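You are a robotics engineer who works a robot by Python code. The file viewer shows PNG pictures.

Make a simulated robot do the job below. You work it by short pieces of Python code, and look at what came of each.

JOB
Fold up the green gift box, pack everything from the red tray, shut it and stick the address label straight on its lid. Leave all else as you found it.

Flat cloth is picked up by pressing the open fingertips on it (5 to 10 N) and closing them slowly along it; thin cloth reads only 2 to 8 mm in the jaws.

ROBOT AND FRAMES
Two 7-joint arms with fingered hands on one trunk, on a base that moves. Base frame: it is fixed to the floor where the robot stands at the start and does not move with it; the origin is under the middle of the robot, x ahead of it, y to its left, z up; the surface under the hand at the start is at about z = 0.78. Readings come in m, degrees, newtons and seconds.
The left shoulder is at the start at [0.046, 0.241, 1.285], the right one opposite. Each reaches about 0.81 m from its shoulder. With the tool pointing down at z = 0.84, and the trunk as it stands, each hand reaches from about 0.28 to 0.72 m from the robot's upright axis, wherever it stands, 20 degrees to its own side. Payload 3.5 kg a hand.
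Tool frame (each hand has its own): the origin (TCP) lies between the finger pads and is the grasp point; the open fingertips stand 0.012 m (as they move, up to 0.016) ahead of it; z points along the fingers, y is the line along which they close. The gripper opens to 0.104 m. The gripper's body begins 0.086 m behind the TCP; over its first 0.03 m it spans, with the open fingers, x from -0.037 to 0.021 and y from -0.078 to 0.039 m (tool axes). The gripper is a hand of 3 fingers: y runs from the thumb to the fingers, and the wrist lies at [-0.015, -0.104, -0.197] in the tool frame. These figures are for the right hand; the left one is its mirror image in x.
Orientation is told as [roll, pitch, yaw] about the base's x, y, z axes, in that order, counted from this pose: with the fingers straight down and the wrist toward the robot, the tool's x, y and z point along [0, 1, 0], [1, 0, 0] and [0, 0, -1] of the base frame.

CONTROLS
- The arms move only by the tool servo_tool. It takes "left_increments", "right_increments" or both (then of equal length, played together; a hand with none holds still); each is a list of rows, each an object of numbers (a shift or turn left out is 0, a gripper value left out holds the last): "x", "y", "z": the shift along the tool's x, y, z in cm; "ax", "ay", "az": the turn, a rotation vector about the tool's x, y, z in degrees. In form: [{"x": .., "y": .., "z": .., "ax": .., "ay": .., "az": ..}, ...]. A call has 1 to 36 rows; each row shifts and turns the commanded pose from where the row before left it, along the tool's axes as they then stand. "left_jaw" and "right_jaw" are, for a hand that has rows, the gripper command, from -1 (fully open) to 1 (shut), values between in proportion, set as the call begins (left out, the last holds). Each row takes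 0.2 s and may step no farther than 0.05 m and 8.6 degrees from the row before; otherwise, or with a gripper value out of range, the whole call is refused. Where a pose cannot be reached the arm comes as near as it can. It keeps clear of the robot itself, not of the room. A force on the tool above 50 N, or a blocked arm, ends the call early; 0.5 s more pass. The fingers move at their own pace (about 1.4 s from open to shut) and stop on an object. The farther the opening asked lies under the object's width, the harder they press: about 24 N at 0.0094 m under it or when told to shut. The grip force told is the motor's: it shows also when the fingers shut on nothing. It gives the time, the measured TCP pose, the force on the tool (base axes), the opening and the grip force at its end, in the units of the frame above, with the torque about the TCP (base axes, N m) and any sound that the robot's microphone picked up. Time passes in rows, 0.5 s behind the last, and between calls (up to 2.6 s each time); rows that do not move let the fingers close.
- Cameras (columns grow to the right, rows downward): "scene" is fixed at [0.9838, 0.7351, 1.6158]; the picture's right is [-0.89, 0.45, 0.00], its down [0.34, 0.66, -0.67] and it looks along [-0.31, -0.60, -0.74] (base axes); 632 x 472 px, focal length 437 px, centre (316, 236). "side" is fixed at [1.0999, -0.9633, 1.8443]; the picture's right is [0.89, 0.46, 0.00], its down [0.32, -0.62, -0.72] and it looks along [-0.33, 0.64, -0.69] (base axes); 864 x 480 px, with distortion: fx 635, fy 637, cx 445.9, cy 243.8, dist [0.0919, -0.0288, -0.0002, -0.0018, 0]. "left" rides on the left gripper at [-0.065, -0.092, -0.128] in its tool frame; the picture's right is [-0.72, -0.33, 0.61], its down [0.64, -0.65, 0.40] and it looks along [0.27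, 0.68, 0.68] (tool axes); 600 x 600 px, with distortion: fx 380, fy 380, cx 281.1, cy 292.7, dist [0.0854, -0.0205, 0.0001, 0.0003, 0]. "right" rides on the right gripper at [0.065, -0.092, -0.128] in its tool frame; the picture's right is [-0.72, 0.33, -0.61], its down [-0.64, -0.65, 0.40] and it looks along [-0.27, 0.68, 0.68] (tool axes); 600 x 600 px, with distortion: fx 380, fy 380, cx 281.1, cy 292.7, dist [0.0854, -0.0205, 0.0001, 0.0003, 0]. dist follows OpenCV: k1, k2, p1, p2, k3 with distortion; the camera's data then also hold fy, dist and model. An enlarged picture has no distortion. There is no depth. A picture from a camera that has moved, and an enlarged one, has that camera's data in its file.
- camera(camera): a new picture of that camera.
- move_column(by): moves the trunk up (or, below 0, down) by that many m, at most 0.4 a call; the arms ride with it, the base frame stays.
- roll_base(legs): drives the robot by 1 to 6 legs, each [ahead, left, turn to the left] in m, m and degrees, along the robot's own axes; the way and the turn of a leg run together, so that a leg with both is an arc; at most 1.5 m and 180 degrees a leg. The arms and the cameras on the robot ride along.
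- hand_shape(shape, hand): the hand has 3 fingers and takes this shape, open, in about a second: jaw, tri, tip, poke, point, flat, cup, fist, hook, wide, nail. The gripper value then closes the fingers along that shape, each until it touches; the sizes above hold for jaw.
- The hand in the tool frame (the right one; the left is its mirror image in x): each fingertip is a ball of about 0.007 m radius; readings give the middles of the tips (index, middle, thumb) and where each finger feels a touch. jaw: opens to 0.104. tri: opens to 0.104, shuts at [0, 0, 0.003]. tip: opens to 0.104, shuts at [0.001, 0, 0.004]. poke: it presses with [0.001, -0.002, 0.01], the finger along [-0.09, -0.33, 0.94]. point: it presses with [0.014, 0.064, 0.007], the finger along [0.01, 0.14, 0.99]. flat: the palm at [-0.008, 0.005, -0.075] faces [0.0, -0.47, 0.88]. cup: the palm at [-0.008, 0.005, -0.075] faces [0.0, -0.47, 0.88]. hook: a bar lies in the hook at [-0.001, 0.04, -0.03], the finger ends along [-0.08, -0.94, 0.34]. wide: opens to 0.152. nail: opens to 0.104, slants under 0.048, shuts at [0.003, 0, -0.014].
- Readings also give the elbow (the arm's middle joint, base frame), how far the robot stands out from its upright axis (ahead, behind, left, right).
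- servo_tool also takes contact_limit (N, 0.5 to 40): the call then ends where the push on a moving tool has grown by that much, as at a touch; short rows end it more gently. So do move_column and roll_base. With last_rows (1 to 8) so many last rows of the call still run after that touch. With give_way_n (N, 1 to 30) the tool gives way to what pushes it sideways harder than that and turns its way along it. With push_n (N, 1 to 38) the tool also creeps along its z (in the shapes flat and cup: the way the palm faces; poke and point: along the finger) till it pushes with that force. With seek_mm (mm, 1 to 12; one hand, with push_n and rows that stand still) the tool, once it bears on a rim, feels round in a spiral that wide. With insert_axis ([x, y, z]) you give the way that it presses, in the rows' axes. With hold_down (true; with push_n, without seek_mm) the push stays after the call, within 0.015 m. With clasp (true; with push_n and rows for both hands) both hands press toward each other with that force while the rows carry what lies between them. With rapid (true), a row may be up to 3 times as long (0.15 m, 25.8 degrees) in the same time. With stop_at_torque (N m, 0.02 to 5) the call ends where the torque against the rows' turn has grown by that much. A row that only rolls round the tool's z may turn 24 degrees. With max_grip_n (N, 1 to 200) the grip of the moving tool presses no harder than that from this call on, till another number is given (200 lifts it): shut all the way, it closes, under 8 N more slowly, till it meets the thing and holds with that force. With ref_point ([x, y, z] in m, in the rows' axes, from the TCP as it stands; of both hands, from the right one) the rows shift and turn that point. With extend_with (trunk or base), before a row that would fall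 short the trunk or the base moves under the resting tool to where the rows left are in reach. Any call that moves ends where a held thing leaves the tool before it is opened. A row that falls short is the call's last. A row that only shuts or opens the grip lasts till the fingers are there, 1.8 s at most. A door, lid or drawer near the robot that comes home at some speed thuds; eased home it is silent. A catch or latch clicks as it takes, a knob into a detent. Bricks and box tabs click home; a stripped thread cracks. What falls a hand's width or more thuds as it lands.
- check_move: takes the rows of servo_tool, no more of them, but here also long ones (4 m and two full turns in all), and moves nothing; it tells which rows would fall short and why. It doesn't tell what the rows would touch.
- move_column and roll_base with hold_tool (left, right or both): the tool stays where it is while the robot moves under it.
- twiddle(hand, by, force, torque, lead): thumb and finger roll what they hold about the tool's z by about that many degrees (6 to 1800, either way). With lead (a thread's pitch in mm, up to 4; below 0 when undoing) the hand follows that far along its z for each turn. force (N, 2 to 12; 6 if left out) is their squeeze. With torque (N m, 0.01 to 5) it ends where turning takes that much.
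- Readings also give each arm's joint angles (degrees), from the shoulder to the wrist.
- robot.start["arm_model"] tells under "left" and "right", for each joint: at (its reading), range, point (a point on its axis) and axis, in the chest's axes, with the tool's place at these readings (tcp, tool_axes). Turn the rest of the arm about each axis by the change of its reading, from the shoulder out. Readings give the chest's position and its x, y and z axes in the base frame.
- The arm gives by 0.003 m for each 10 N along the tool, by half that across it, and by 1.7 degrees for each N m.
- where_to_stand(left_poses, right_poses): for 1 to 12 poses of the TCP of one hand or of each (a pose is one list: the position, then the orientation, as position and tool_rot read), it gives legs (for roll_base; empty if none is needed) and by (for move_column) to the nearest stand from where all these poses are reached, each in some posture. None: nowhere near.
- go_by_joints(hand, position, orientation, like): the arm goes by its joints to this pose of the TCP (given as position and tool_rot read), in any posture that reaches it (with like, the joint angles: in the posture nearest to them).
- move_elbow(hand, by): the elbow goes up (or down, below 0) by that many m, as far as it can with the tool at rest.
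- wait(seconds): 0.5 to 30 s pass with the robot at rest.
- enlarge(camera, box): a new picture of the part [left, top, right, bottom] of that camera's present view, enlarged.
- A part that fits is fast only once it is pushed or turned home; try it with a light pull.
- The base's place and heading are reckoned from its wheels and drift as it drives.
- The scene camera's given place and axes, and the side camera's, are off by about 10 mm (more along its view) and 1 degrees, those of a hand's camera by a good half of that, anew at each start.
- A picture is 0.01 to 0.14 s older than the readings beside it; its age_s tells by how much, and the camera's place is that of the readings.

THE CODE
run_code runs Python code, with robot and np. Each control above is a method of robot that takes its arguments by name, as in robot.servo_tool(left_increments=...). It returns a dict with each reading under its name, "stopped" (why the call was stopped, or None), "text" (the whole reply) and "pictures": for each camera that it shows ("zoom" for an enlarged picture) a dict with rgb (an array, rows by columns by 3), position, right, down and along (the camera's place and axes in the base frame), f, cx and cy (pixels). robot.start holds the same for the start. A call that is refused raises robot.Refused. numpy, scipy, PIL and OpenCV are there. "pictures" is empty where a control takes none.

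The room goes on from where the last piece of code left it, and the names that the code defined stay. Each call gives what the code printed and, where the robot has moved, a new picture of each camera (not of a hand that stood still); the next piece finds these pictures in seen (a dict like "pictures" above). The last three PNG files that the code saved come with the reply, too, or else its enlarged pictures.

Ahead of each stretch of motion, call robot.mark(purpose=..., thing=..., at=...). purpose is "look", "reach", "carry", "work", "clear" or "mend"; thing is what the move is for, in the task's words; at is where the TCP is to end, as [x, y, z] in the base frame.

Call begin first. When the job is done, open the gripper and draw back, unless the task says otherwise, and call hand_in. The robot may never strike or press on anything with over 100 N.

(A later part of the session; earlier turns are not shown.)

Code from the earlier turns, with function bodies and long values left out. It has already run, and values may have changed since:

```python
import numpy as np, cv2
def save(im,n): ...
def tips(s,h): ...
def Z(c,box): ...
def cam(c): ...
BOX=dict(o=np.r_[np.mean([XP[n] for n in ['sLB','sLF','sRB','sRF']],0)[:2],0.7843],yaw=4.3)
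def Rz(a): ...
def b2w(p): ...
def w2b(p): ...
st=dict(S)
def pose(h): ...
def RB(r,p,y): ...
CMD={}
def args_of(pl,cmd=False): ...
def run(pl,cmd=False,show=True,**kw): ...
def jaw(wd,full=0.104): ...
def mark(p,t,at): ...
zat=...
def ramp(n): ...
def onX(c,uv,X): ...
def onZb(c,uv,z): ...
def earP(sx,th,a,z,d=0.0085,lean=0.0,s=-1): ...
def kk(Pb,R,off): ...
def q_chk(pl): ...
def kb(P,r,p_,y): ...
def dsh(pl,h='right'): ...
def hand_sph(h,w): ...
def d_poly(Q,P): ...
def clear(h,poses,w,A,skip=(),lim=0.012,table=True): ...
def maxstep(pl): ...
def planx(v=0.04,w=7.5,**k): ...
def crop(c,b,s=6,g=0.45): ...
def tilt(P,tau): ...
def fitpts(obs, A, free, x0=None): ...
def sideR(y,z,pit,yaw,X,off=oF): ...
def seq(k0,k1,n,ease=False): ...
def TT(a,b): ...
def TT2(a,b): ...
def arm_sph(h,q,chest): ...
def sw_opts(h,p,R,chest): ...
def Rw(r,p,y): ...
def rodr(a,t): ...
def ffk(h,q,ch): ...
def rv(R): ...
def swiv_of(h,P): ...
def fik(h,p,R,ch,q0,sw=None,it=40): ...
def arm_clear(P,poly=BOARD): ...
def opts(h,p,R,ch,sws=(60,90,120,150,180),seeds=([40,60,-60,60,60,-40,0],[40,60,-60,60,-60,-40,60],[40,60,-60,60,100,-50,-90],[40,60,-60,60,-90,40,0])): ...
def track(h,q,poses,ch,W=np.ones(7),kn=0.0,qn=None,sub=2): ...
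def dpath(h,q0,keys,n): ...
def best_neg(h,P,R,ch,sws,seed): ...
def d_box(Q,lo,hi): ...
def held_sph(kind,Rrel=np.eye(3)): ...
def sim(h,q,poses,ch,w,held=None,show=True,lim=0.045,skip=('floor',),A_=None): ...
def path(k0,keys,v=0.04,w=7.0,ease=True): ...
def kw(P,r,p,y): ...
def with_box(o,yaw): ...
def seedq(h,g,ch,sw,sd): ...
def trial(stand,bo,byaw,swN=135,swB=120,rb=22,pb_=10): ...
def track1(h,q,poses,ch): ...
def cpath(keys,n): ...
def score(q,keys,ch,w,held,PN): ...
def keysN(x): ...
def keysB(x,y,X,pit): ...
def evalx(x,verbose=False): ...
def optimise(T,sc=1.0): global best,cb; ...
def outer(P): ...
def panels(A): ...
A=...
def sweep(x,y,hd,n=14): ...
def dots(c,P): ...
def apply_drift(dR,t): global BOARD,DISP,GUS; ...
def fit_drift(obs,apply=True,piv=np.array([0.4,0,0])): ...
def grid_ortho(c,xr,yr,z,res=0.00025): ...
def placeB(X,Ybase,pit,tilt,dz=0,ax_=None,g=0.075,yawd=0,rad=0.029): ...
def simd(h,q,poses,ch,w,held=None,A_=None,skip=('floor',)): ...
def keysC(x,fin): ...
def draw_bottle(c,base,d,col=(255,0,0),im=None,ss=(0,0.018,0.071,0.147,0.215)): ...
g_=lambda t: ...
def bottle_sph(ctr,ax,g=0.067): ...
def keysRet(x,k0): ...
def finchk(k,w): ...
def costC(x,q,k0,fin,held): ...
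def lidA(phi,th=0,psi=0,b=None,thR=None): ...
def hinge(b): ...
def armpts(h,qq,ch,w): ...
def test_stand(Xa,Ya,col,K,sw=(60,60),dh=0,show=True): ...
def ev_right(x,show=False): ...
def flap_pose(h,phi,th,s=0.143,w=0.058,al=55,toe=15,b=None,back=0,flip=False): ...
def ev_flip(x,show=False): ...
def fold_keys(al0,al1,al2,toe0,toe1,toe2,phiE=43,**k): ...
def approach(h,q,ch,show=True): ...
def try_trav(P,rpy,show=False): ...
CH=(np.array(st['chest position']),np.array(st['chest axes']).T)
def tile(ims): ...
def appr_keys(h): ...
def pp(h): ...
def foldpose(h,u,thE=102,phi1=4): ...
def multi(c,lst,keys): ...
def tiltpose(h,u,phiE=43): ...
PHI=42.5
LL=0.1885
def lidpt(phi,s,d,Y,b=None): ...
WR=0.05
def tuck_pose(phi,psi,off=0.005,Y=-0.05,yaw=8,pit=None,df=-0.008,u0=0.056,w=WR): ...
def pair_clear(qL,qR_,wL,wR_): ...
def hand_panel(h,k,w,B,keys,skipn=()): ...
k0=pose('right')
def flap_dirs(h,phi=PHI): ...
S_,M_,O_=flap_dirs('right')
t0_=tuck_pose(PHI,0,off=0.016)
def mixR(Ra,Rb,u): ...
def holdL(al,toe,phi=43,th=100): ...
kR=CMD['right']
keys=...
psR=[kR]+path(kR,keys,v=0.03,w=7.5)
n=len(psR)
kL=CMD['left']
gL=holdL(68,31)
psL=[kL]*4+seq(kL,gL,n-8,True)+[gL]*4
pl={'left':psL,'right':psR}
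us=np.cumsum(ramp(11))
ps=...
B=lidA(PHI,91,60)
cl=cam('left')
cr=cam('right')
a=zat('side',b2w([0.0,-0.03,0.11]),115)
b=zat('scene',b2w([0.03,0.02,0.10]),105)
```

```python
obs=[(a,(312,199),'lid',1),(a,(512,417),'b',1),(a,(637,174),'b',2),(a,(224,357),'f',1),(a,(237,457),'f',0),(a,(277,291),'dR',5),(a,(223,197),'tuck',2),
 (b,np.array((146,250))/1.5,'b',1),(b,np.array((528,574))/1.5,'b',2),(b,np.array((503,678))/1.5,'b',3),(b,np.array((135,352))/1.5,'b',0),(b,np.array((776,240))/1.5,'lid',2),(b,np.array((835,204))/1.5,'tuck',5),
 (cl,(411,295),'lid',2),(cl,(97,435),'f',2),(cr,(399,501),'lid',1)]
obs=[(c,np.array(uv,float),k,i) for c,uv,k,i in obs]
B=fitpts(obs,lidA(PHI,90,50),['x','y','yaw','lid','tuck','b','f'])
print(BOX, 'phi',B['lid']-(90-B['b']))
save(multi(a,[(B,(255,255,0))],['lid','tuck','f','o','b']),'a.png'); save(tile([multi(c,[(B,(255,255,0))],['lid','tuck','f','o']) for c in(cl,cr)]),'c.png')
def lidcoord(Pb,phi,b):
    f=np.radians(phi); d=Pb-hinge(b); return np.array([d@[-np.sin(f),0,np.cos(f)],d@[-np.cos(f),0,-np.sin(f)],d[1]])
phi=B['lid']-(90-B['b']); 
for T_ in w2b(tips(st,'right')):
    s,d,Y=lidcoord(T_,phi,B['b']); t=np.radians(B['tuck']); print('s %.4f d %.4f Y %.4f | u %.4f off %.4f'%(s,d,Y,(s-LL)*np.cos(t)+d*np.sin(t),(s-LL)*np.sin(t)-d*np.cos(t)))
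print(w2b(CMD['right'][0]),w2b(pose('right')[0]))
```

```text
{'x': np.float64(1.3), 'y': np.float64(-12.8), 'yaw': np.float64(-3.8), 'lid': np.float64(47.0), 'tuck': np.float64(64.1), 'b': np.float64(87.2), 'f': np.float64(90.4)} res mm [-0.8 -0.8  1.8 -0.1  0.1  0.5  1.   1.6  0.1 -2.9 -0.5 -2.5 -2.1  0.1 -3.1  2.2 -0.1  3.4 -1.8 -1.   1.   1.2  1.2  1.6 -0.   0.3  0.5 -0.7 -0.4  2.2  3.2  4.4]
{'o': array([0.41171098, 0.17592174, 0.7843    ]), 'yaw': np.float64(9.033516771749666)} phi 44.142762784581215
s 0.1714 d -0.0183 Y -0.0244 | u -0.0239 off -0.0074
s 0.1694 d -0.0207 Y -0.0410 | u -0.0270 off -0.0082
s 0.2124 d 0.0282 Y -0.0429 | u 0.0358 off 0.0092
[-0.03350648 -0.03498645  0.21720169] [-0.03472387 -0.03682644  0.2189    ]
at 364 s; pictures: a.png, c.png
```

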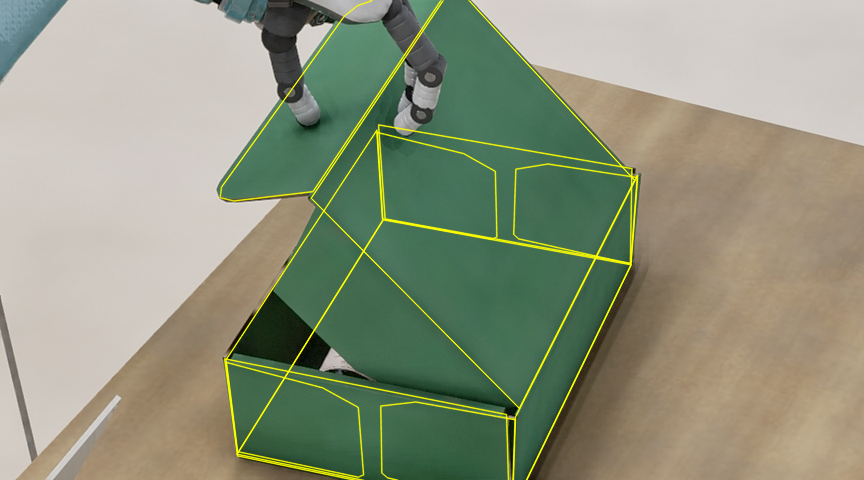

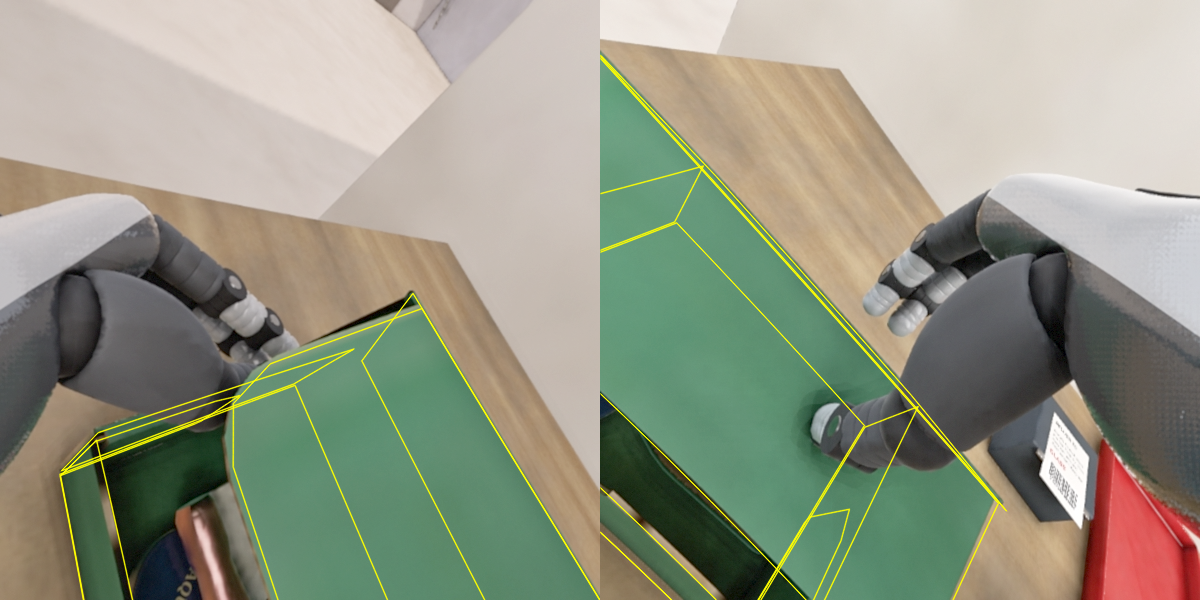

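```python
A['b']=87.0; A['f']=89.0; PHI=44.0
S_,M_,O_=flap_dirs('left',PHI); k0=pose('left'); kL=CMD['left']
restL=kb([-0.13,0.25,0.19],-10,0,-5)
keys=[(k0[0]+0.004*S_+0.028*M_+0.003*O_,k0[1]),(k0[0]+0.008*S_+0.036*M_+0.035*O_,k0[1]),(b2w([-0.085,0.205,0.135]),mixR(k0[1],restL[1],0.12))]
psL=[kL]+path(kL,keys,v=0.016,w=6)
B=lidA(PHI,90,64); o=track('left',st['left_joint angles'],psL,CH)
for k,(q,P,e) in zip(psL,o): print(w2b(k[0]).round(3),hand_panel('left',k,0.022,B,['tuck','dL','oL','f']),q.round(0).astype(int).tolist(),'%.4f'%e)
```

```text
[-0.042  0.135  0.146] tuck 6 thP, dL 5 th, oL 36 mid, f 64 mid [6, 14, -36, 106, -39, -59, 155] 0.0000
[-0.048  0.136  0.14 ] tuck 13 thP, dL 4 th, oL 31 mid, f 58 mid [5, 14, -36, 106, -40, -58, 156] 0.0000
[-0.057  0.138  0.132] tuck 24 thP, dL 3 th, oL 23 mid, f 47 mid [3, 15, -36, 106, -42, -58, 157] 0.0000
[-0.067  0.15   0.127] tuck 34 thP, dL 6 th, oL 25 mid, f 43 mid [1, 17, -36, 107, -42, -57, 158] 0.0000
[-0.07   0.171  0.126] tuck 45 thP, dL 19 th, oL 40 th, f 49 th [0, 20, -34, 109, -40, -56, 159] 0.0000
[-0.077  0.188  0.128] tuck 57 thP, dL 36 th, oL 47 th, f 53 th [0, 26, -34, 111, -36, -54, 155] 0.0000
[-0.082  0.199  0.131] tuck 65 thP, dL 48 th, oL 55 th, f 60 th [0, 30, -33, 113, -32, -53, 152] 0.0000
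[-0.085  0.205  0.135] tuck 70 thP, dL 55 th, oL 61 th, f 66 th [0, 33, -33, 115, -30, -52, 150] 0.0000
at 364 s; pictures: none, as the robot has not moved
```

```python
keys=[(k0[0]+0.008*S_+0.033*M_+0.001*O_,k0[1]),(k0[0]+0.014*S_+0.040*M_+0.033*O_,k0[1]),(b2w([-0.09,0.205,0.135]),mixR(k0[1],restL[1],0.12))]
psL=[kL]+path(kL,keys,v=0.015,w=6)
mark('clear','left dust flap',psL[-1][0])
r=run({'left':psL},cmd=True,left_jaw=jaw(0.022))
for h in('left','right'): print(h,st.get(h+'_touch'),st[h+'_wrist_torque'],Rz(-BOX['yaw'])@np.array(st[h+'_contact_force']))
cl=cam('left'); cr=cam('right'); a=zat('side',b2w([0.0,-0.02,0.11]),125)
save(multi(a,[(B,(255,255,0))],['lid','tuck','f','o','b']),'a.png'); save(tile([multi(c,[(B,(255,255,0))],['lid','tuck','f','o']) for c in(cl,cr)]),'c.png')
```

```text
t 367.4 stopped: None
  left [0.2912, 0.3637, 0.9199] box [-0.0895  0.2044  0.1356] [-65.4, 11.9, 73.5] F [-0.8, 0.0, 0.1] w 0.0235 g 0.0 q [-5.0, 28.0, -26.6, 116.0, -29.0, -49.3, 142.6]
  right [0.3842, 0.134, 1.0012] box [-0.0338 -0.0371  0.2169] [0.4, -4.2, 21.1] F [-0.9, 0.8, 2.4] w 0.0501 g 0.1 q [58.9, 21.3, -67.3, 105.5, 23.0, -86.1, 62.2]
   right_touch [None, None, [0.0035, -0.0368, 0.0118]]
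   left joints allow a turn about the tool's z of [50.0, -130.0]
left None [0.0, 0.0, 0.03] [-0.79007733  0.12560977  0.1       ]
right [None, None, [0.0035, -0.0368, 0.0118]] [-0.01, 0.09, -0.01] [-0.76322722  0.93138832  2.4       ]
at 367 s; pictures: scene, left, side, a.png, c.png
```

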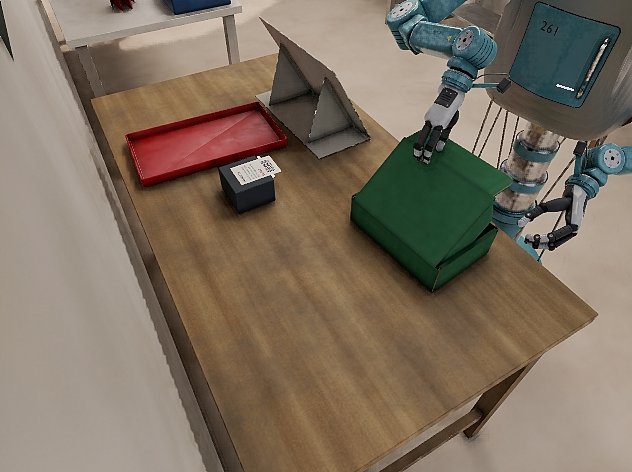

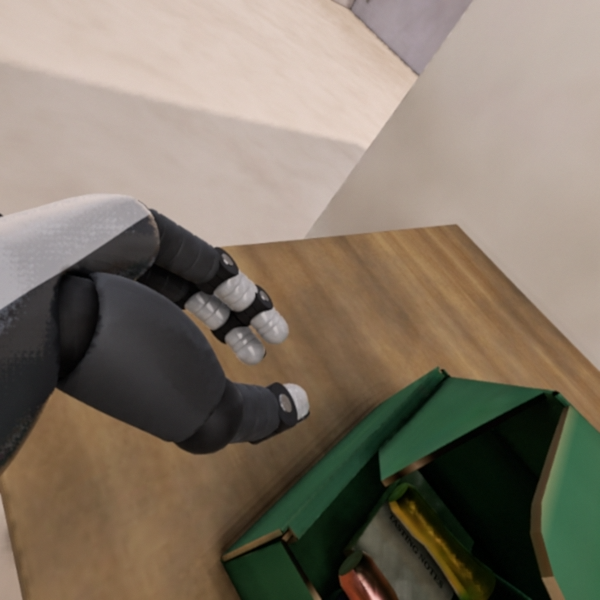

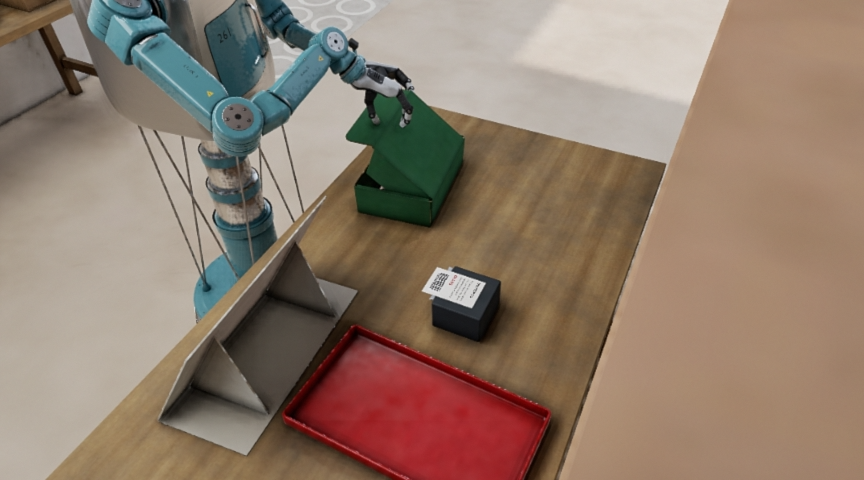

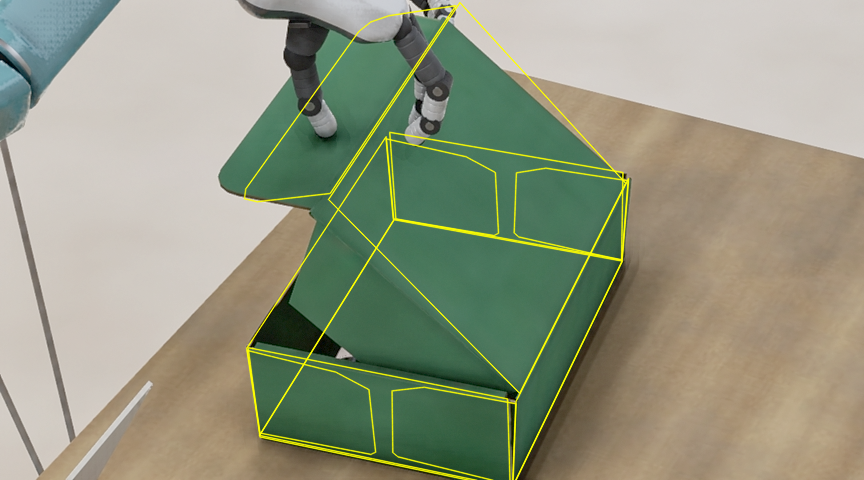

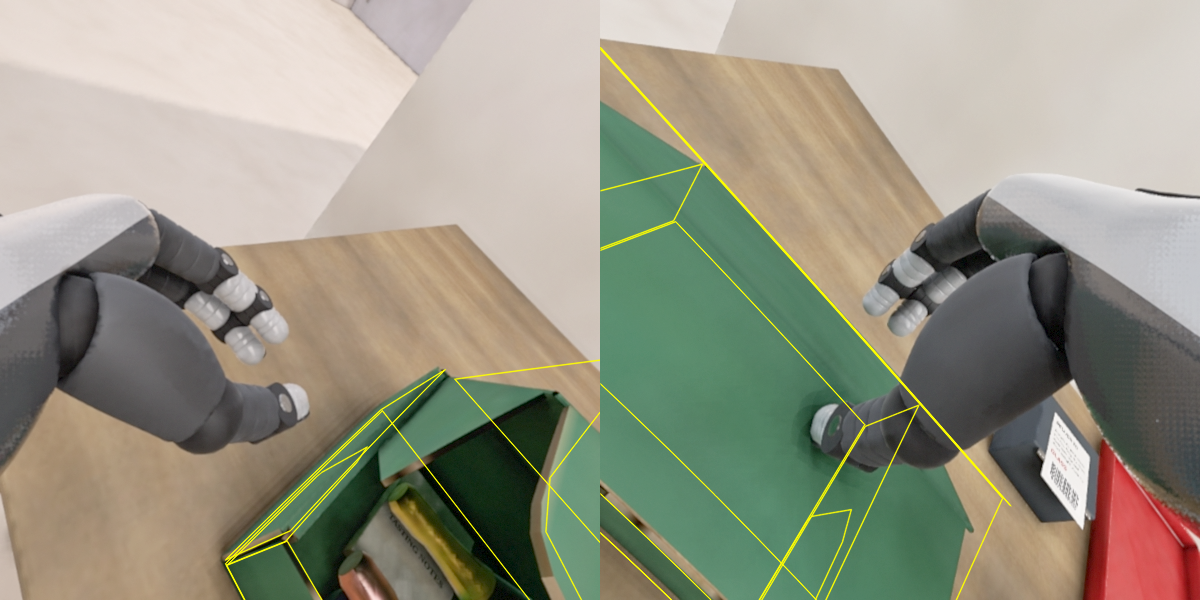

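```python
obs=[(a,(312,212),'lid',1),(a,(224,189),'tuck',2),(a,(289,303),'dR',5),(cl,(555,394),'lid',2),(cl,(384,481),'dL',5),(cr,(371,529),'lid',1),(a,(247,347),'f',1),(a,(515,402),'b',1),(cl,(443,372),'b',2),(cl,(224,556),'oL',0),(cl,(289,533),'f',2)]
obs=[(c,np.array(uv,float),k,i) for c,uv,k,i in obs]
B=fitpts(obs,lidA(49,90,42),['x','y','yaw','lid','tuck'])
PHI=B['lid']-(90-B['b']); PSI=B['tuck']; print(BOX,PHI,PSI)
def show_tips(phi,psi):
    for T_ in w2b(tips(st,'right')):
        s,d,Y=lidcoord(T_,phi,A['b']); t=np.radians(psi); print('s %.4f d %.4f Y %.4f | u %.4f off %.4f'%(s,d,Y,(s-LL)*np.cos(t)+d*np.sin(t),(s-LL)*np.sin(t)-d*np.cos(t)))
show_tips(PHI,PSI)
save(multi(a,[(B,(255,255,0))],['lid','tuck','f','o','b']),'a.png'); save(tile([multi(c,[(B,(255,255,0))],['lid','tuck','f','o']) for c in(cl,cr)]),'c.png')
```

```text
{'x': np.float64(0.2), 'y': np.float64(2.0), 'yaw': np.float64(-0.0), 'lid': np.float64(53.8), 'tuck': np.float64(41.6)} res mm [-1.   1.4 -2.7  0.2  2.  -1.6  0.1 -1.4  2.   0.3  0.3  3.3  0.7 -0.6  1.3 -1.7  1.7 -2.5  0.1 -0.4 -1.9  1.2]
{'o': array([0.41188397, 0.1778774 , 0.7843    ]), 'yaw': np.float64(8.991918036780907)} 50.821637291053904 41.57946627175187
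s 0.1668 d -0.0368 Y -0.0265 | u -0.0407 off 0.0131
s 0.1644 d -0.0390 Y -0.0431 | u -0.0439 off 0.0131
s 0.2121 d 0.0047 Y -0.0453 | u 0.0207 off 0.0122
at 367 s; pictures: a.png, c.png
```

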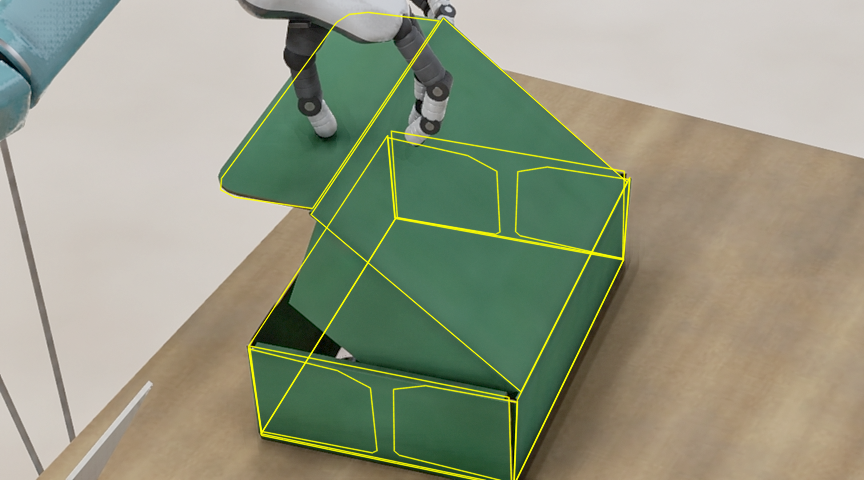

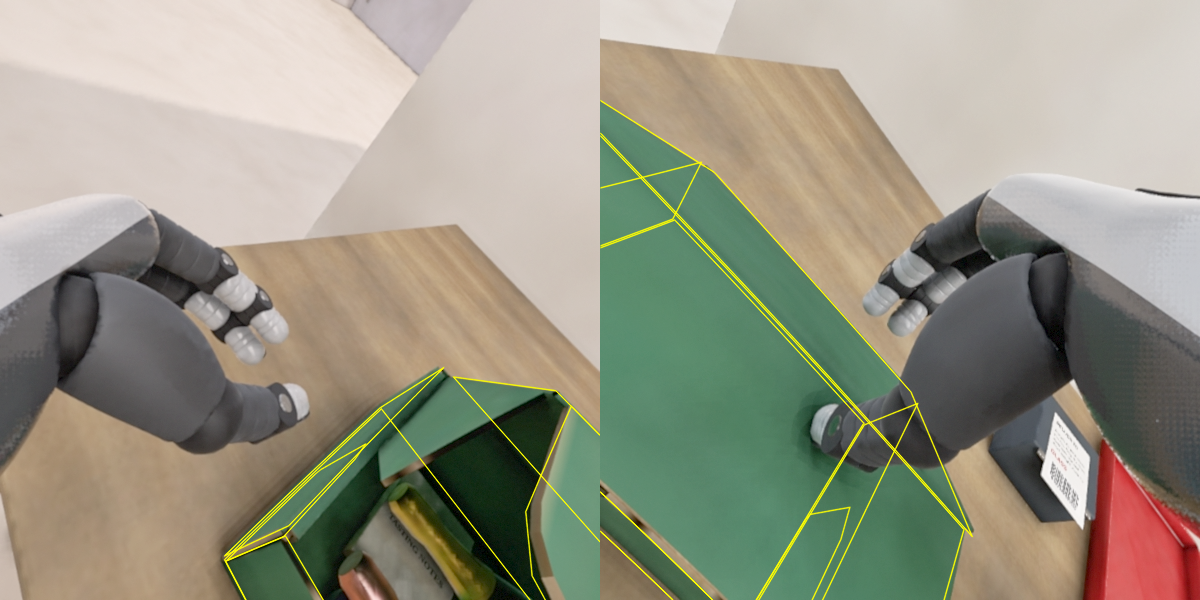

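```python
WR=0.08
def tuck_pose(phi,psi,u,off=0.0075,Y=-0.005,yaw=3,pit=None,df=-0.012,w=None,pmax=11):
    w=WR if w is None else w
    ps_=np.radians(psi); s=LL+u*np.cos(ps_)+off*np.sin(ps_); d=u*np.sin(ps_)-off*np.cos(ps_)
    D=(w+0.015)*np.cos(np.radians(yaw))
    if pit is None: pit=min(pmax,-(np.degrees(np.arcsin(np.clip((d-df)/D,-1,1)))-(90-phi)))
    R=RB(0,pit,yaw); return (b2w(lidpt(phi,s,d,Y))-R@np.array([0,-w/2-0.0078,0.0028]),R)
g1=tuck_pose(50,41,0.056,off=0.0095)
restL=kb([-0.15,0.26,0.19],-12,0,-5)
n=9
pl={'right':seq(CMD['right'],g1,n,True)}
pl['left']=seq(CMD['left'],restL,n,False)
print(maxstep(pl))
qq=track('right',st['right_joint angles'],pl['right'],CH)[-1][0]; print(qq.round(0))
for psi in(50,64,80,95,105):
    k=tuck_pose(50.5,psi,0.056); qq=track('right',qq,[k],CH,sub=3)[-1][0]; print(psi,hand_panel('right',k,WR,lidA(50.5,90,psi),['lid','tuck']),qq.round(0))
for phi in(60,67,72):
    k=tuck_pose(phi,105,0.054,df=-0.005); qq=track('right',qq,[k],CH,sub=3)[-1][0]; print(phi,hand_panel('right',k,WR,lidA(phi,90,105),['lid','tuck','f']),qq.round(0))
o=track('left',st['left_joint angles'],pl['left'],CH); print(o[-1][0].round(0),o[-1][2])
```

```text
{'right_increments': (np.float64(0.8), np.float64(3.54)), 'left_increments': (np.float64(1.13), np.float64(10.12))}
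[ 62.   9. -65.  90.  32. -97.  65.]
50 lid 2 idx, tuck -1 th [ 60.  10. -67.  92.  28. -95.  67.]
64 lid 2 idx, tuck -1 th [ 58.  11. -70.  96.  21. -93.  71.]
80 lid 2 idx, tuck -2 th [ 57.  12. -73.  97.  14. -90.  73.]
95 lid 2 idx, tuck -2 th [ 56.  12. -74.  95.  11. -87.  74.]
105 lid 2 idx, tuck -2 th [ 56.  12. -74.  93.  12. -85.  74.]
60 lid -5 idx, tuck -2 th, f 39 th [ 53.  12. -77.  93.   6. -83.  77.]
67 lid -5 idx, tuck -2 th, f 17 th [ 50.  13. -81.  93.  -5. -81.  83.]
72 lid -5 idx, tuck -2 th, f 3 th [ 48.  13. -84.  92. -13. -79.  87.]
[ 39.  75. -55. 125.  49. -47.  52.] 4.348251132504814e-15
at 367 s; pictures: none, as the robot has not moved
```

```python
ps=seq(CMD['right'],g1,6,True)
mark('work','tuck flap of the lid',tuck_pose(50.5,85,0.056)[0])
r=run({'right':ps},cmd=True,right_jaw=jaw(WR))
print(st.get('right_touch'),st['right_fingertips'],Rz(-BOX['yaw'])@np.array(st['right_contact_force']))
B=lidA(50,90,41)
cl=cam('left'); cr=cam('right'); a=zat('side',b2w([0.0,-0.02,0.11]),125)
save(multi(a,[(B,(255,255,0))],['lid','tuck','f','o','b']),'a.png'); save(tile([multi(c,[(B,(255,255,0))],['lid','tuck','f','o']) for c in(cl,cr)]),'c.png')
show_tips(50,41)
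```

```text
t 369.1 stopped: None
  left [0.2911, 0.3638, 0.92] box [-0.0902  0.2025  0.1357] [-65.4, 11.9, 73.6] F [-0.7, 0.1, -0.3] w 0.0235 g 0.0 q [-5.0, 28.0, -26.6, 116.0, -29.0, -49.4, 142.6]
  right [0.3634, 0.1662, 0.9896] box [-0.0497 -0.004   0.2053] [0.5, 11.3, 12.1] F [-0.3, 0.8, 1.7] w 0.0799 g 0.1 q [61.4, 8.9, -63.9, 90.0, 32.1, -96.6, 64.7]
   right_touch [None, None, [0.0015, -0.0492, 0.0103]]
   right joints allow a turn about the tool's z of [80.0, -120.0]
[None, None, [0.0015, -0.0492, 0.0103]] [[0.0054, 0.0471, 0.0039], [-0.0105, 0.0467, 0.0044], [-0.0002, -0.0469, 0.0035]] [-0.171277    0.83705686  1.7       ]
s 0.1528 d -0.0166 Y 0.0039 | u -0.0378 off -0.0109
s 0.1522 d -0.0164 Y -0.0120 | u -0.0381 off -0.0115
s 0.2351 d 0.0280 Y -0.0067 | u 0.0535 off 0.0094
at 369 s; pictures: scene, right, side, a.png, c.png
```

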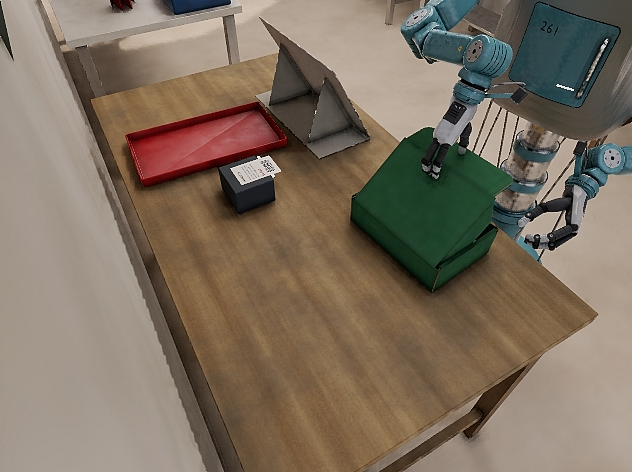

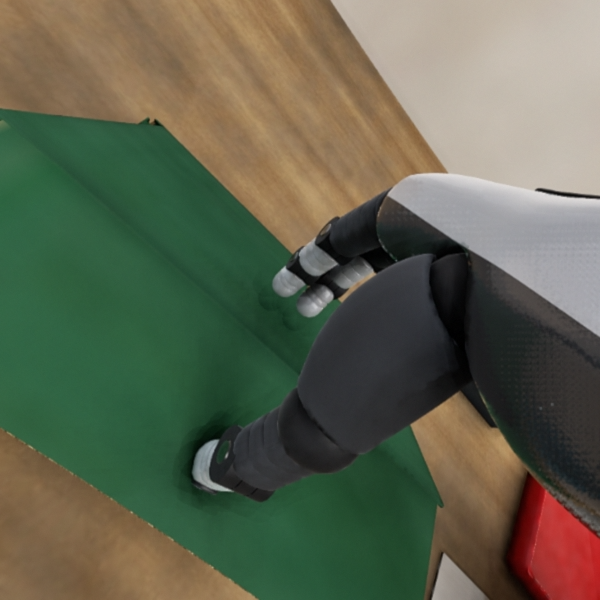

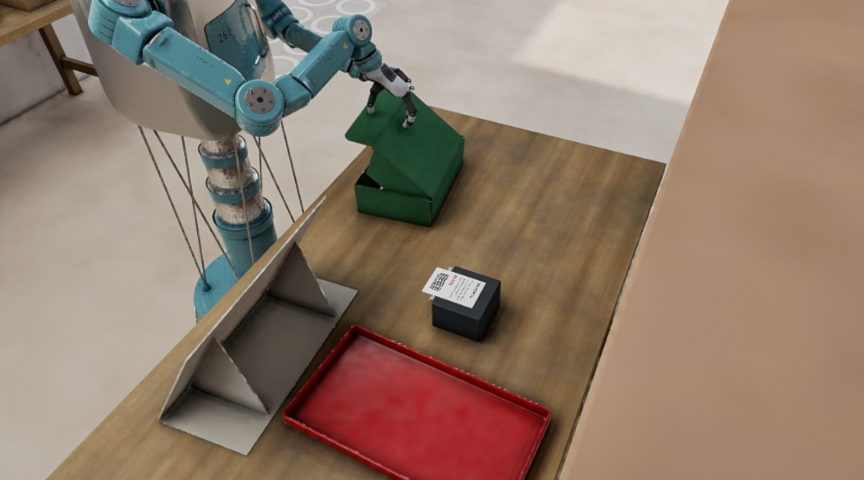

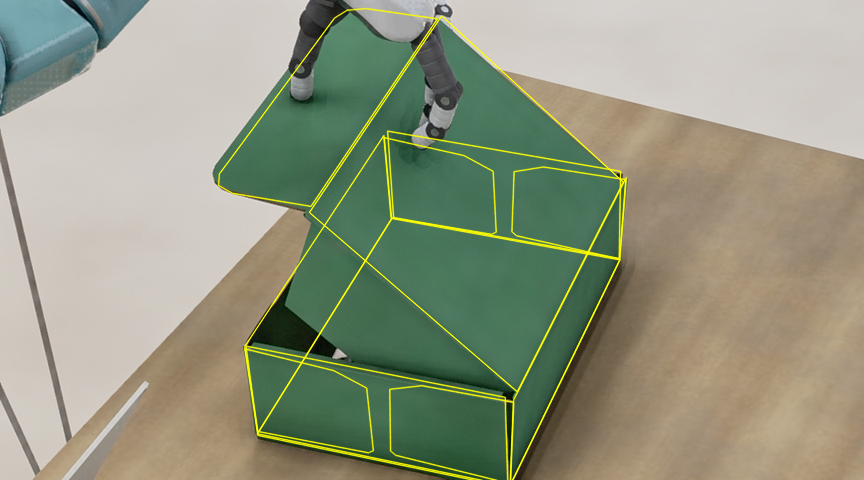

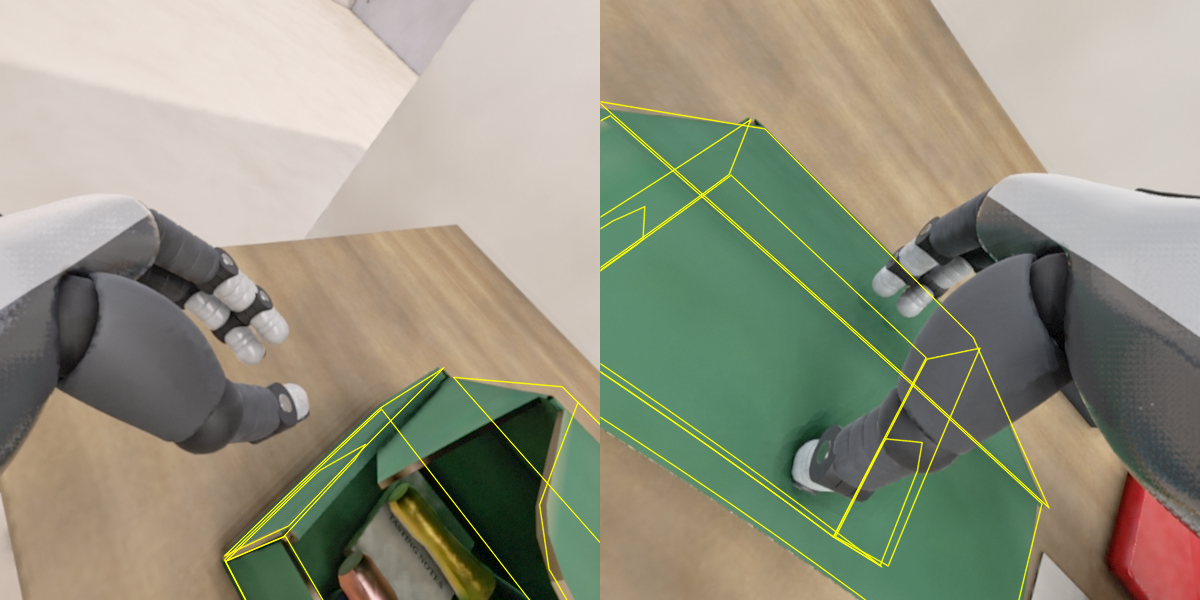

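```python
us=np.cumsum(ramp(10))
ps=[tuck_pose(51.3,40+48*u,0.0545,off=0.009-0.003*min(1,u*1.5),pmax=11+4*min(1,u*5)) for u in us]
print([round(float(np.degrees(np.arcsin(-k[1][2,1]))),1) for k in ps])
mark('work','tuck flap of the lid',ps[-1][0])
r=run({'right':ps},cmd=True)
print(st.get('right_touch'),st['right_fingertips'],Rz(-BOX['yaw'])@np.array(st['right_contact_force']))
B=lidA(51.3,90,88)
cl=cam('left'); cr=cam('right'); a=zat('side',b2w([0.0,-0.02,0.11]),125)
save(multi(a,[(B,(255,255,0))],['lid','tuck','f','o','b']),'a.png'); save(tile([multi(c,[(B,(255,255,0))],['lid','tuck','f','o']) for c in(cl,cr)]),'c.png')
show_tips(51.3,88)
```

```text
[11.5, 11.4, 8.7, 4.9, 1.0, -2.2, -4.1, -5.1, -5.4, -5.6]
t 371.5 stopped: None
  left [0.2907, 0.3638, 0.9201] box [-0.0906  0.2026  0.1358] [-65.4, 11.9, 73.6] F [0.5, -0.5, 0.2] w 0.0235 g 0.0 q [-5.0, 28.0, -26.6, 115.9, -29.0, -49.3, 142.7]
  right [0.3725, 0.1686, 0.9547] box [-0.0403 -0.003   0.1704] [0.7, -4.8, 12.2] F [-4.2, 0.3, 3.1] w 0.0786 g 0.1 q [56.2, 12.5, -73.1, 96.1, 13.5, -87.5, 73.6]
   right_touch [None, None, [-0.0002, -0.0452, 0.0094]]
   right joints allow a turn about the tool's z of [90.0, -140.0]
[None, None, [-0.0002, -0.0452, 0.0094]] [[0.0054, 0.0471, 0.0039], [-0.0105, 0.0467, 0.0044], [0.0015, -0.047, 0.0029]] [-4.10149512  0.95275272  3.1       ]
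s 0.1301 d -0.0100 Y 0.0051 | u -0.0120 off -0.0581
s 0.1292 d -0.0098 Y -0.0108 | u -0.0119 off -0.0589
s 0.1987 d 0.0538 Y -0.0041 | u 0.0542 off 0.0083
at 371 s; pictures: scene, right, side, a.png, c.png
```

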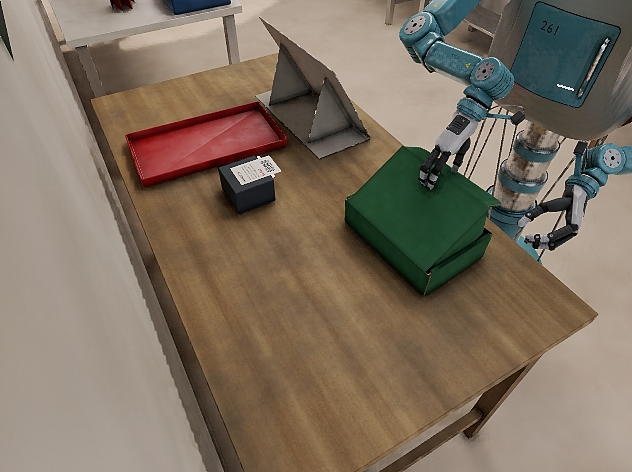

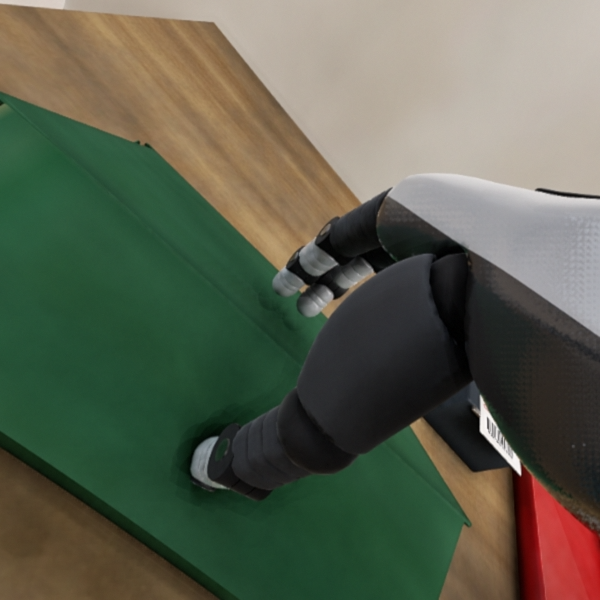

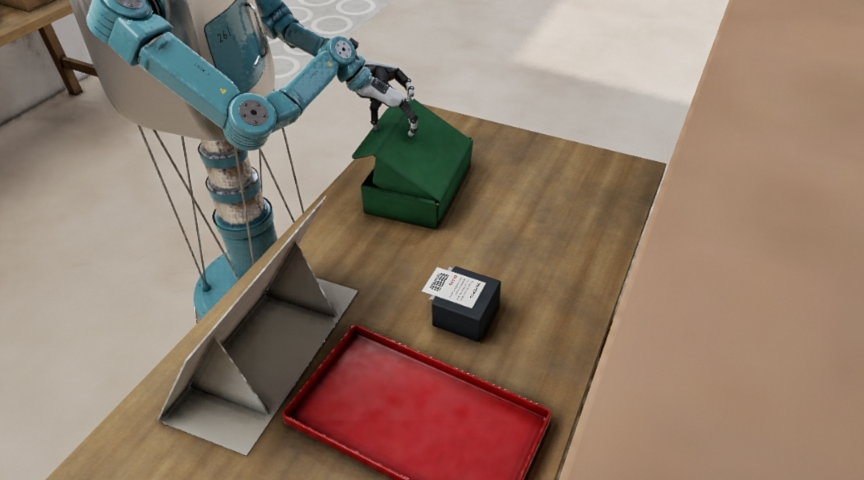

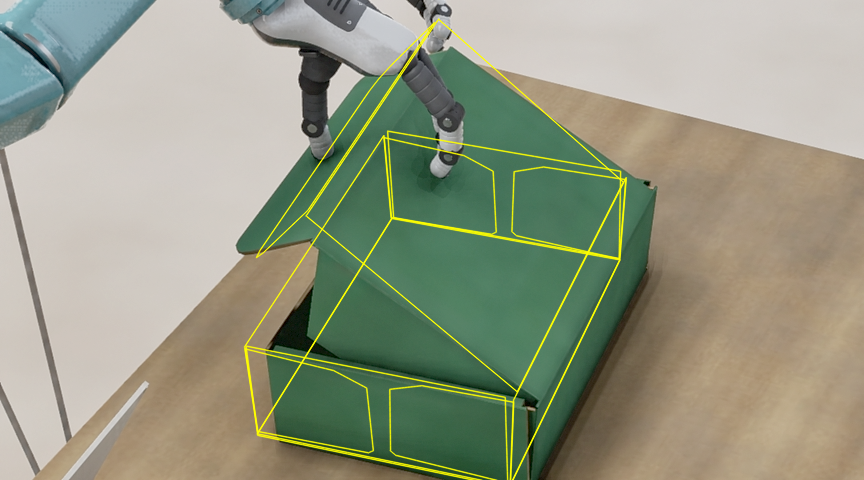

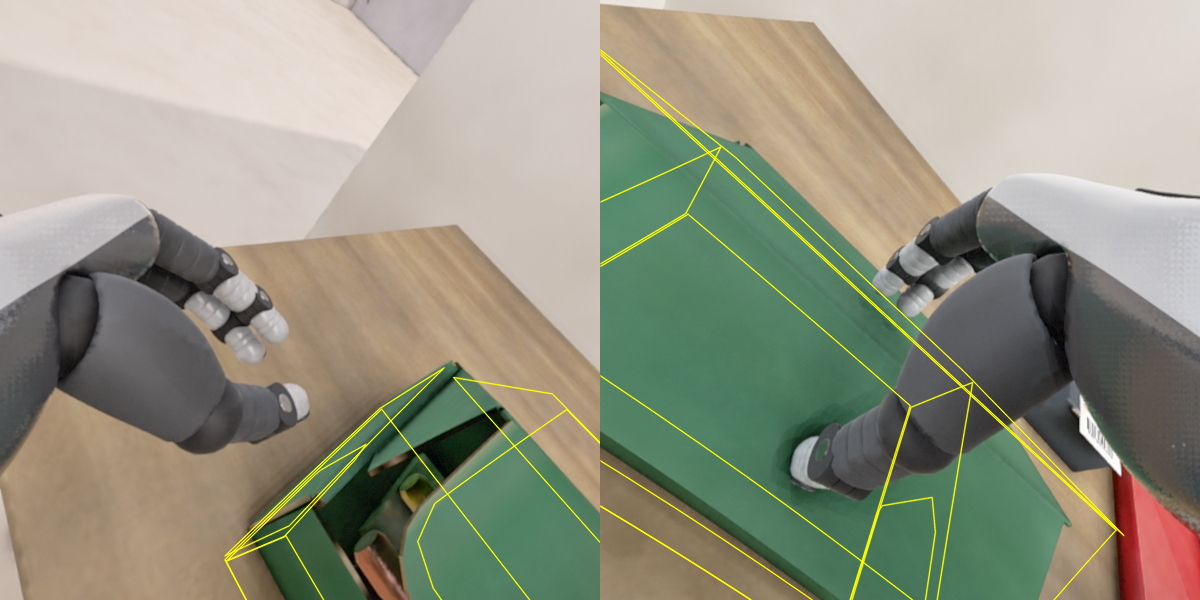

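```python
b=zat('scene',b2w([0.05,0.02,0.09]),105)
save(multi(a,[],[]),'a.png'); save(cv2.resize(multi(b,[],[]),None,fx=1.5,fy=1.5),'b.png')
zl=Z('left',[230,300,530,600]); save(tile([multi(zl,[],[]),multi(cr,[],[])]),'c.png')
```

```text
at 371 s; pictures: a.png, b.png, c.png
```

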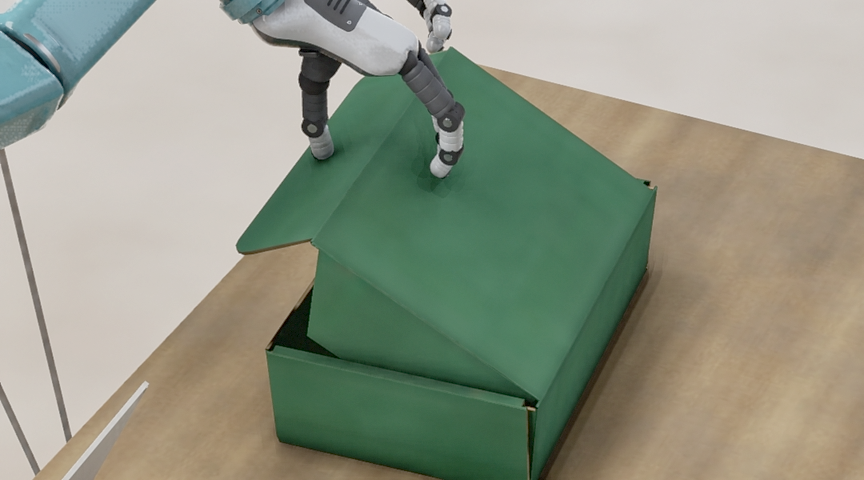

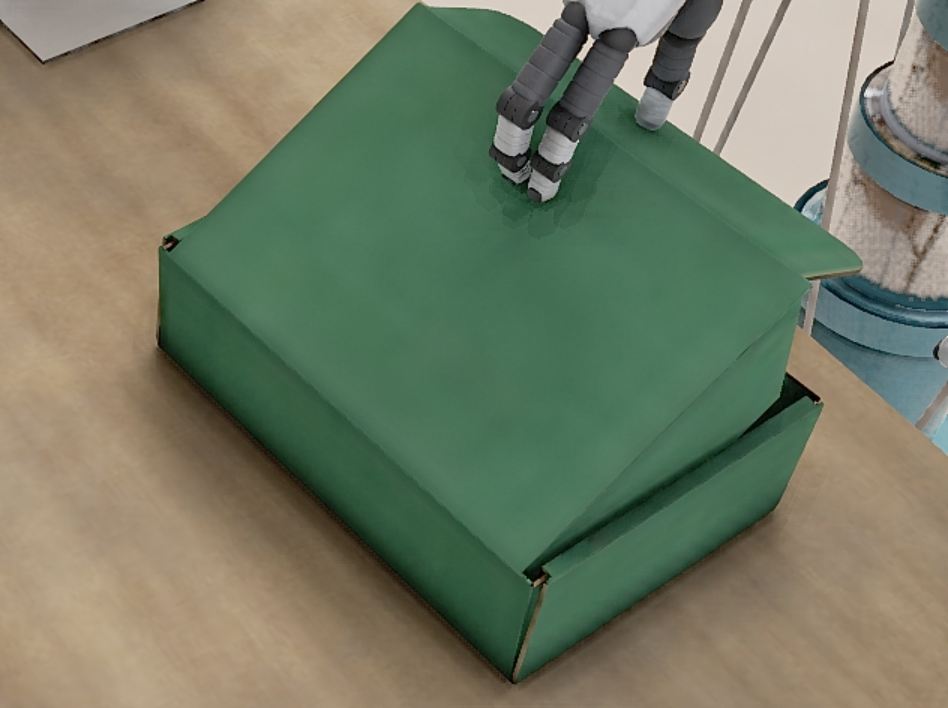

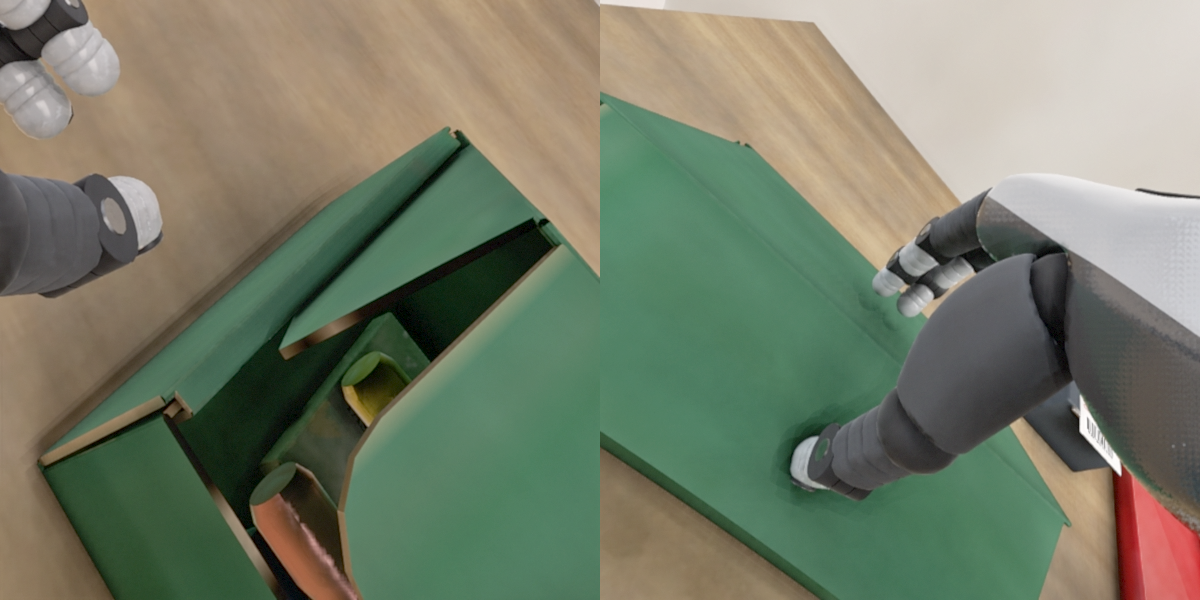

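```python
obs=[(a,(312,242),'lid',1),(a,(534,405),'b',1),(a,(654,185),'b',2),(a,(266,349),'f',1),(a,(277,440),'f',0),(a,(308,336),'dR',5),(a,(241,250),'tuck',2),(a,(450,48),'lid',2),
 (b,np.array((166,246))/1.5,'b',1),(b,np.array((536,582))/1.5,'b',2),(b,np.array((514,680))/1.5,'b',3),(b,np.array((158,344))/1.5,'b',0),(b,np.array((808,283))/1.5,'lid',2),(b,np.array((420,5))/1.5,'lid',1),(b,np.array((820,401))/1.5,'f',2),
 (zl,(543,222),'lid',2),(zl,(167,414),'f',2),(zl,(284,353),'dL',5),(zl,(342,512),'tuck',4),(zl,(456,131),'b',2),(zl,(43,465),'f',3),(cr,(470,524),'lid',1),(cr,(141,143),'b',2)]
obs=[(c,np.array(uv,float),k,i) for c,uv,k,i in obs]
B=fitpts(obs,lidA(57,90,62),['x','y','yaw','lid','tuck','b','f','dL'])
A['b']=B['b']; A['f']=B['f']; PHI=B['lid']-(90-B['b']); PSI=B['tuck']; print(BOX,PHI,PSI); show_tips(PHI,PSI)
qL=np.array(st['left_joint angles']); qR=np.array(st['right_joint angles'])
def backL(Y,Zc,roll,pit,yaw,w=0.0235):
    R=RB(roll,pit,yaw); Hs,r_,nm=hand_sph('left',w); P=np.array([0.13,Y,Zc]); 
    for _ in range(6):
        Q=w2b(b2w(P)+Hs@R.T); d=d_poly(Q,panels(B)['b'])-r_-0.0015; P[0]-=d.min()-0.0
    return (b2w(P),R),nm[d.argmin()],P
for roll,pit,yaw in((-20,0,-70),(-20,-15,-70),(-25,-20,-50),(-25,-10,-35),(-30,-25,-70),(-15,-25,-85),(-35,-10,-55)):
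    for roll_ in(roll,-roll):
        k,n_,P=backL(0.09,0.062,roll_,pit,yaw)
        q,e,Pj=fik('left',*k,CH,np.array([50,30,-40,60,70,-40,-20.]),55,it=60)
        print((roll_,pit,yaw),n_,P.round(3),'e %.3f'%e,q.round(0).astype(int).tolist(),hand_panel('left',k,0.0235,B,['lid','oL']),pair_clear(q,qR,0.0235,WR))
```

```text
{'x': np.float64(19.1), 'y': np.float64(2.2), 'yaw': np.float64(-1.4), 'lid': np.float64(63.6), 'tuck': np.float64(60.6), 'b': np.float64(86.3), 'f': np.float64(89.1), 'dL': np.float64(89.6)} res mm [-0.9  0.8  0.6  1.5 -0.1 -0.3  0.  -0.1  0.9 -3.6  0.5 -1.9 -0.5  5.7 -0.5 -0.9 -1.2  1.   1.2  2.1  0.2 -0.2  3.1  1.7  3.7  1.8  0.5 -0.   1.8 -0.7  0.2 -0.8  0.6
 -1.6  1.1 -0.6  2.1 14.5  2.4 -0.   0.8  0.5  0.4  4.7  5.5  1. ]
{'o': array([0.43099195, 0.18010871, 0.7843    ]), 'yaw': np.float64(7.565772077085986)} 59.815238600073634 60.586814035598394
s 0.1448 d -0.0190 Y 0.0055 | u -0.0380 off -0.0287
s 0.1436 d -0.0188 Y -0.0103 | u -0.0384 off -0.0298
s 0.2219 d 0.0339 Y -0.0059 | u 0.0460 off 0.0125
(-20, 0, -70) th [0.118 0.09  0.062] e 0.470 [85, -22, -55, 14, 107, -81, -114] lid 2 thP, oL 12 thP 44 cam/wrist
(20, 0, -70) thP [0.134 0.09  0.062] e 0.180 [75, -17, -57, 14, 112, -42, -120] lid -1 thP, oL 15 thP -21 cam/idxP
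(-20, -15, -70) thP [0.121 0.09  0.062] e 0.520 [83, -20, -56, 14, 117, -97, -135] lid 0 thP, oL 9 thP 19 idxP/fore
(20, -15, -70) thP [0.142 0.09  0.062] e 0.342 [65, 0, -59, 14, 127, -46, -122] lid -1 thP, oL 7 thP 36 idxP/idxP
(-25, -20, -50) thP [0.134 0.09  0.062] e 0.499 [78, -15, -56, 14, 132, -96, -123] lid 1 thP, oL 6 thP 19 cam/palm
(25, -20, -50) thP [0.162 0.09  0.062] e 0.142 [69, -16, -61, 14, 162, -29, -145] lid -1 thP, oL 14 thP -5 fore/cam
(-25, -10, -35) thP [0.141 0.09  0.062] e 0.335 [77, -14, -57, 14, 131, -67, -93] lid -0 thP, oL 10 thP 12 cam/wrist
(25, -10, -35) thP [0.157 0.09  0.062] e 0.211 [68, -16, -61, 14, 86, -9, -64] lid -20 cam, oL 30 thP -11 fore/palm
(-30, -25, -70) th [0.117 0.09  0.062] e 0.646 [96, -23, -56, 14, 105, -113, -171] lid 4 thP, oL 8 thP 16 idxP/fore
(30, -25, -70) thP [0.161 0.09  0.062] e 0.311 [66, -8, -59, 14, 154, -52, -149] lid 1 thP, oL 1 cam 10 wrist/idxP
(-15, -25, -85) idx [0.117 0.09  0.062] e 0.602 [93, -23, -54, 14, 102, -109, -172] lid 3 idx, oL 12 thP 11 idxP/fore
(15, -25, -85) thP [0.131 0.09  0.062] e 0.411 [74, -11, -56, 14, 134, -84, -150] lid 2 thP, oL 5 thP 19 cam/idxP
(-35, -10, -55) thP [0.125 0.09  0.062] e 0.607 [88, -23, -56, 14, 114, -106, -139] lid 0 thP, oL 9 thP 4 idxP/fore
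(35, -10, -55) thP [0.158 0.09  0.062] e 0.110 [67, -16, -61, 14, 146, -17, -142] lid -1 thP, oL 20 thP -16 fore/palm
at 371 s; pictures: none, as the robot has not moved
```

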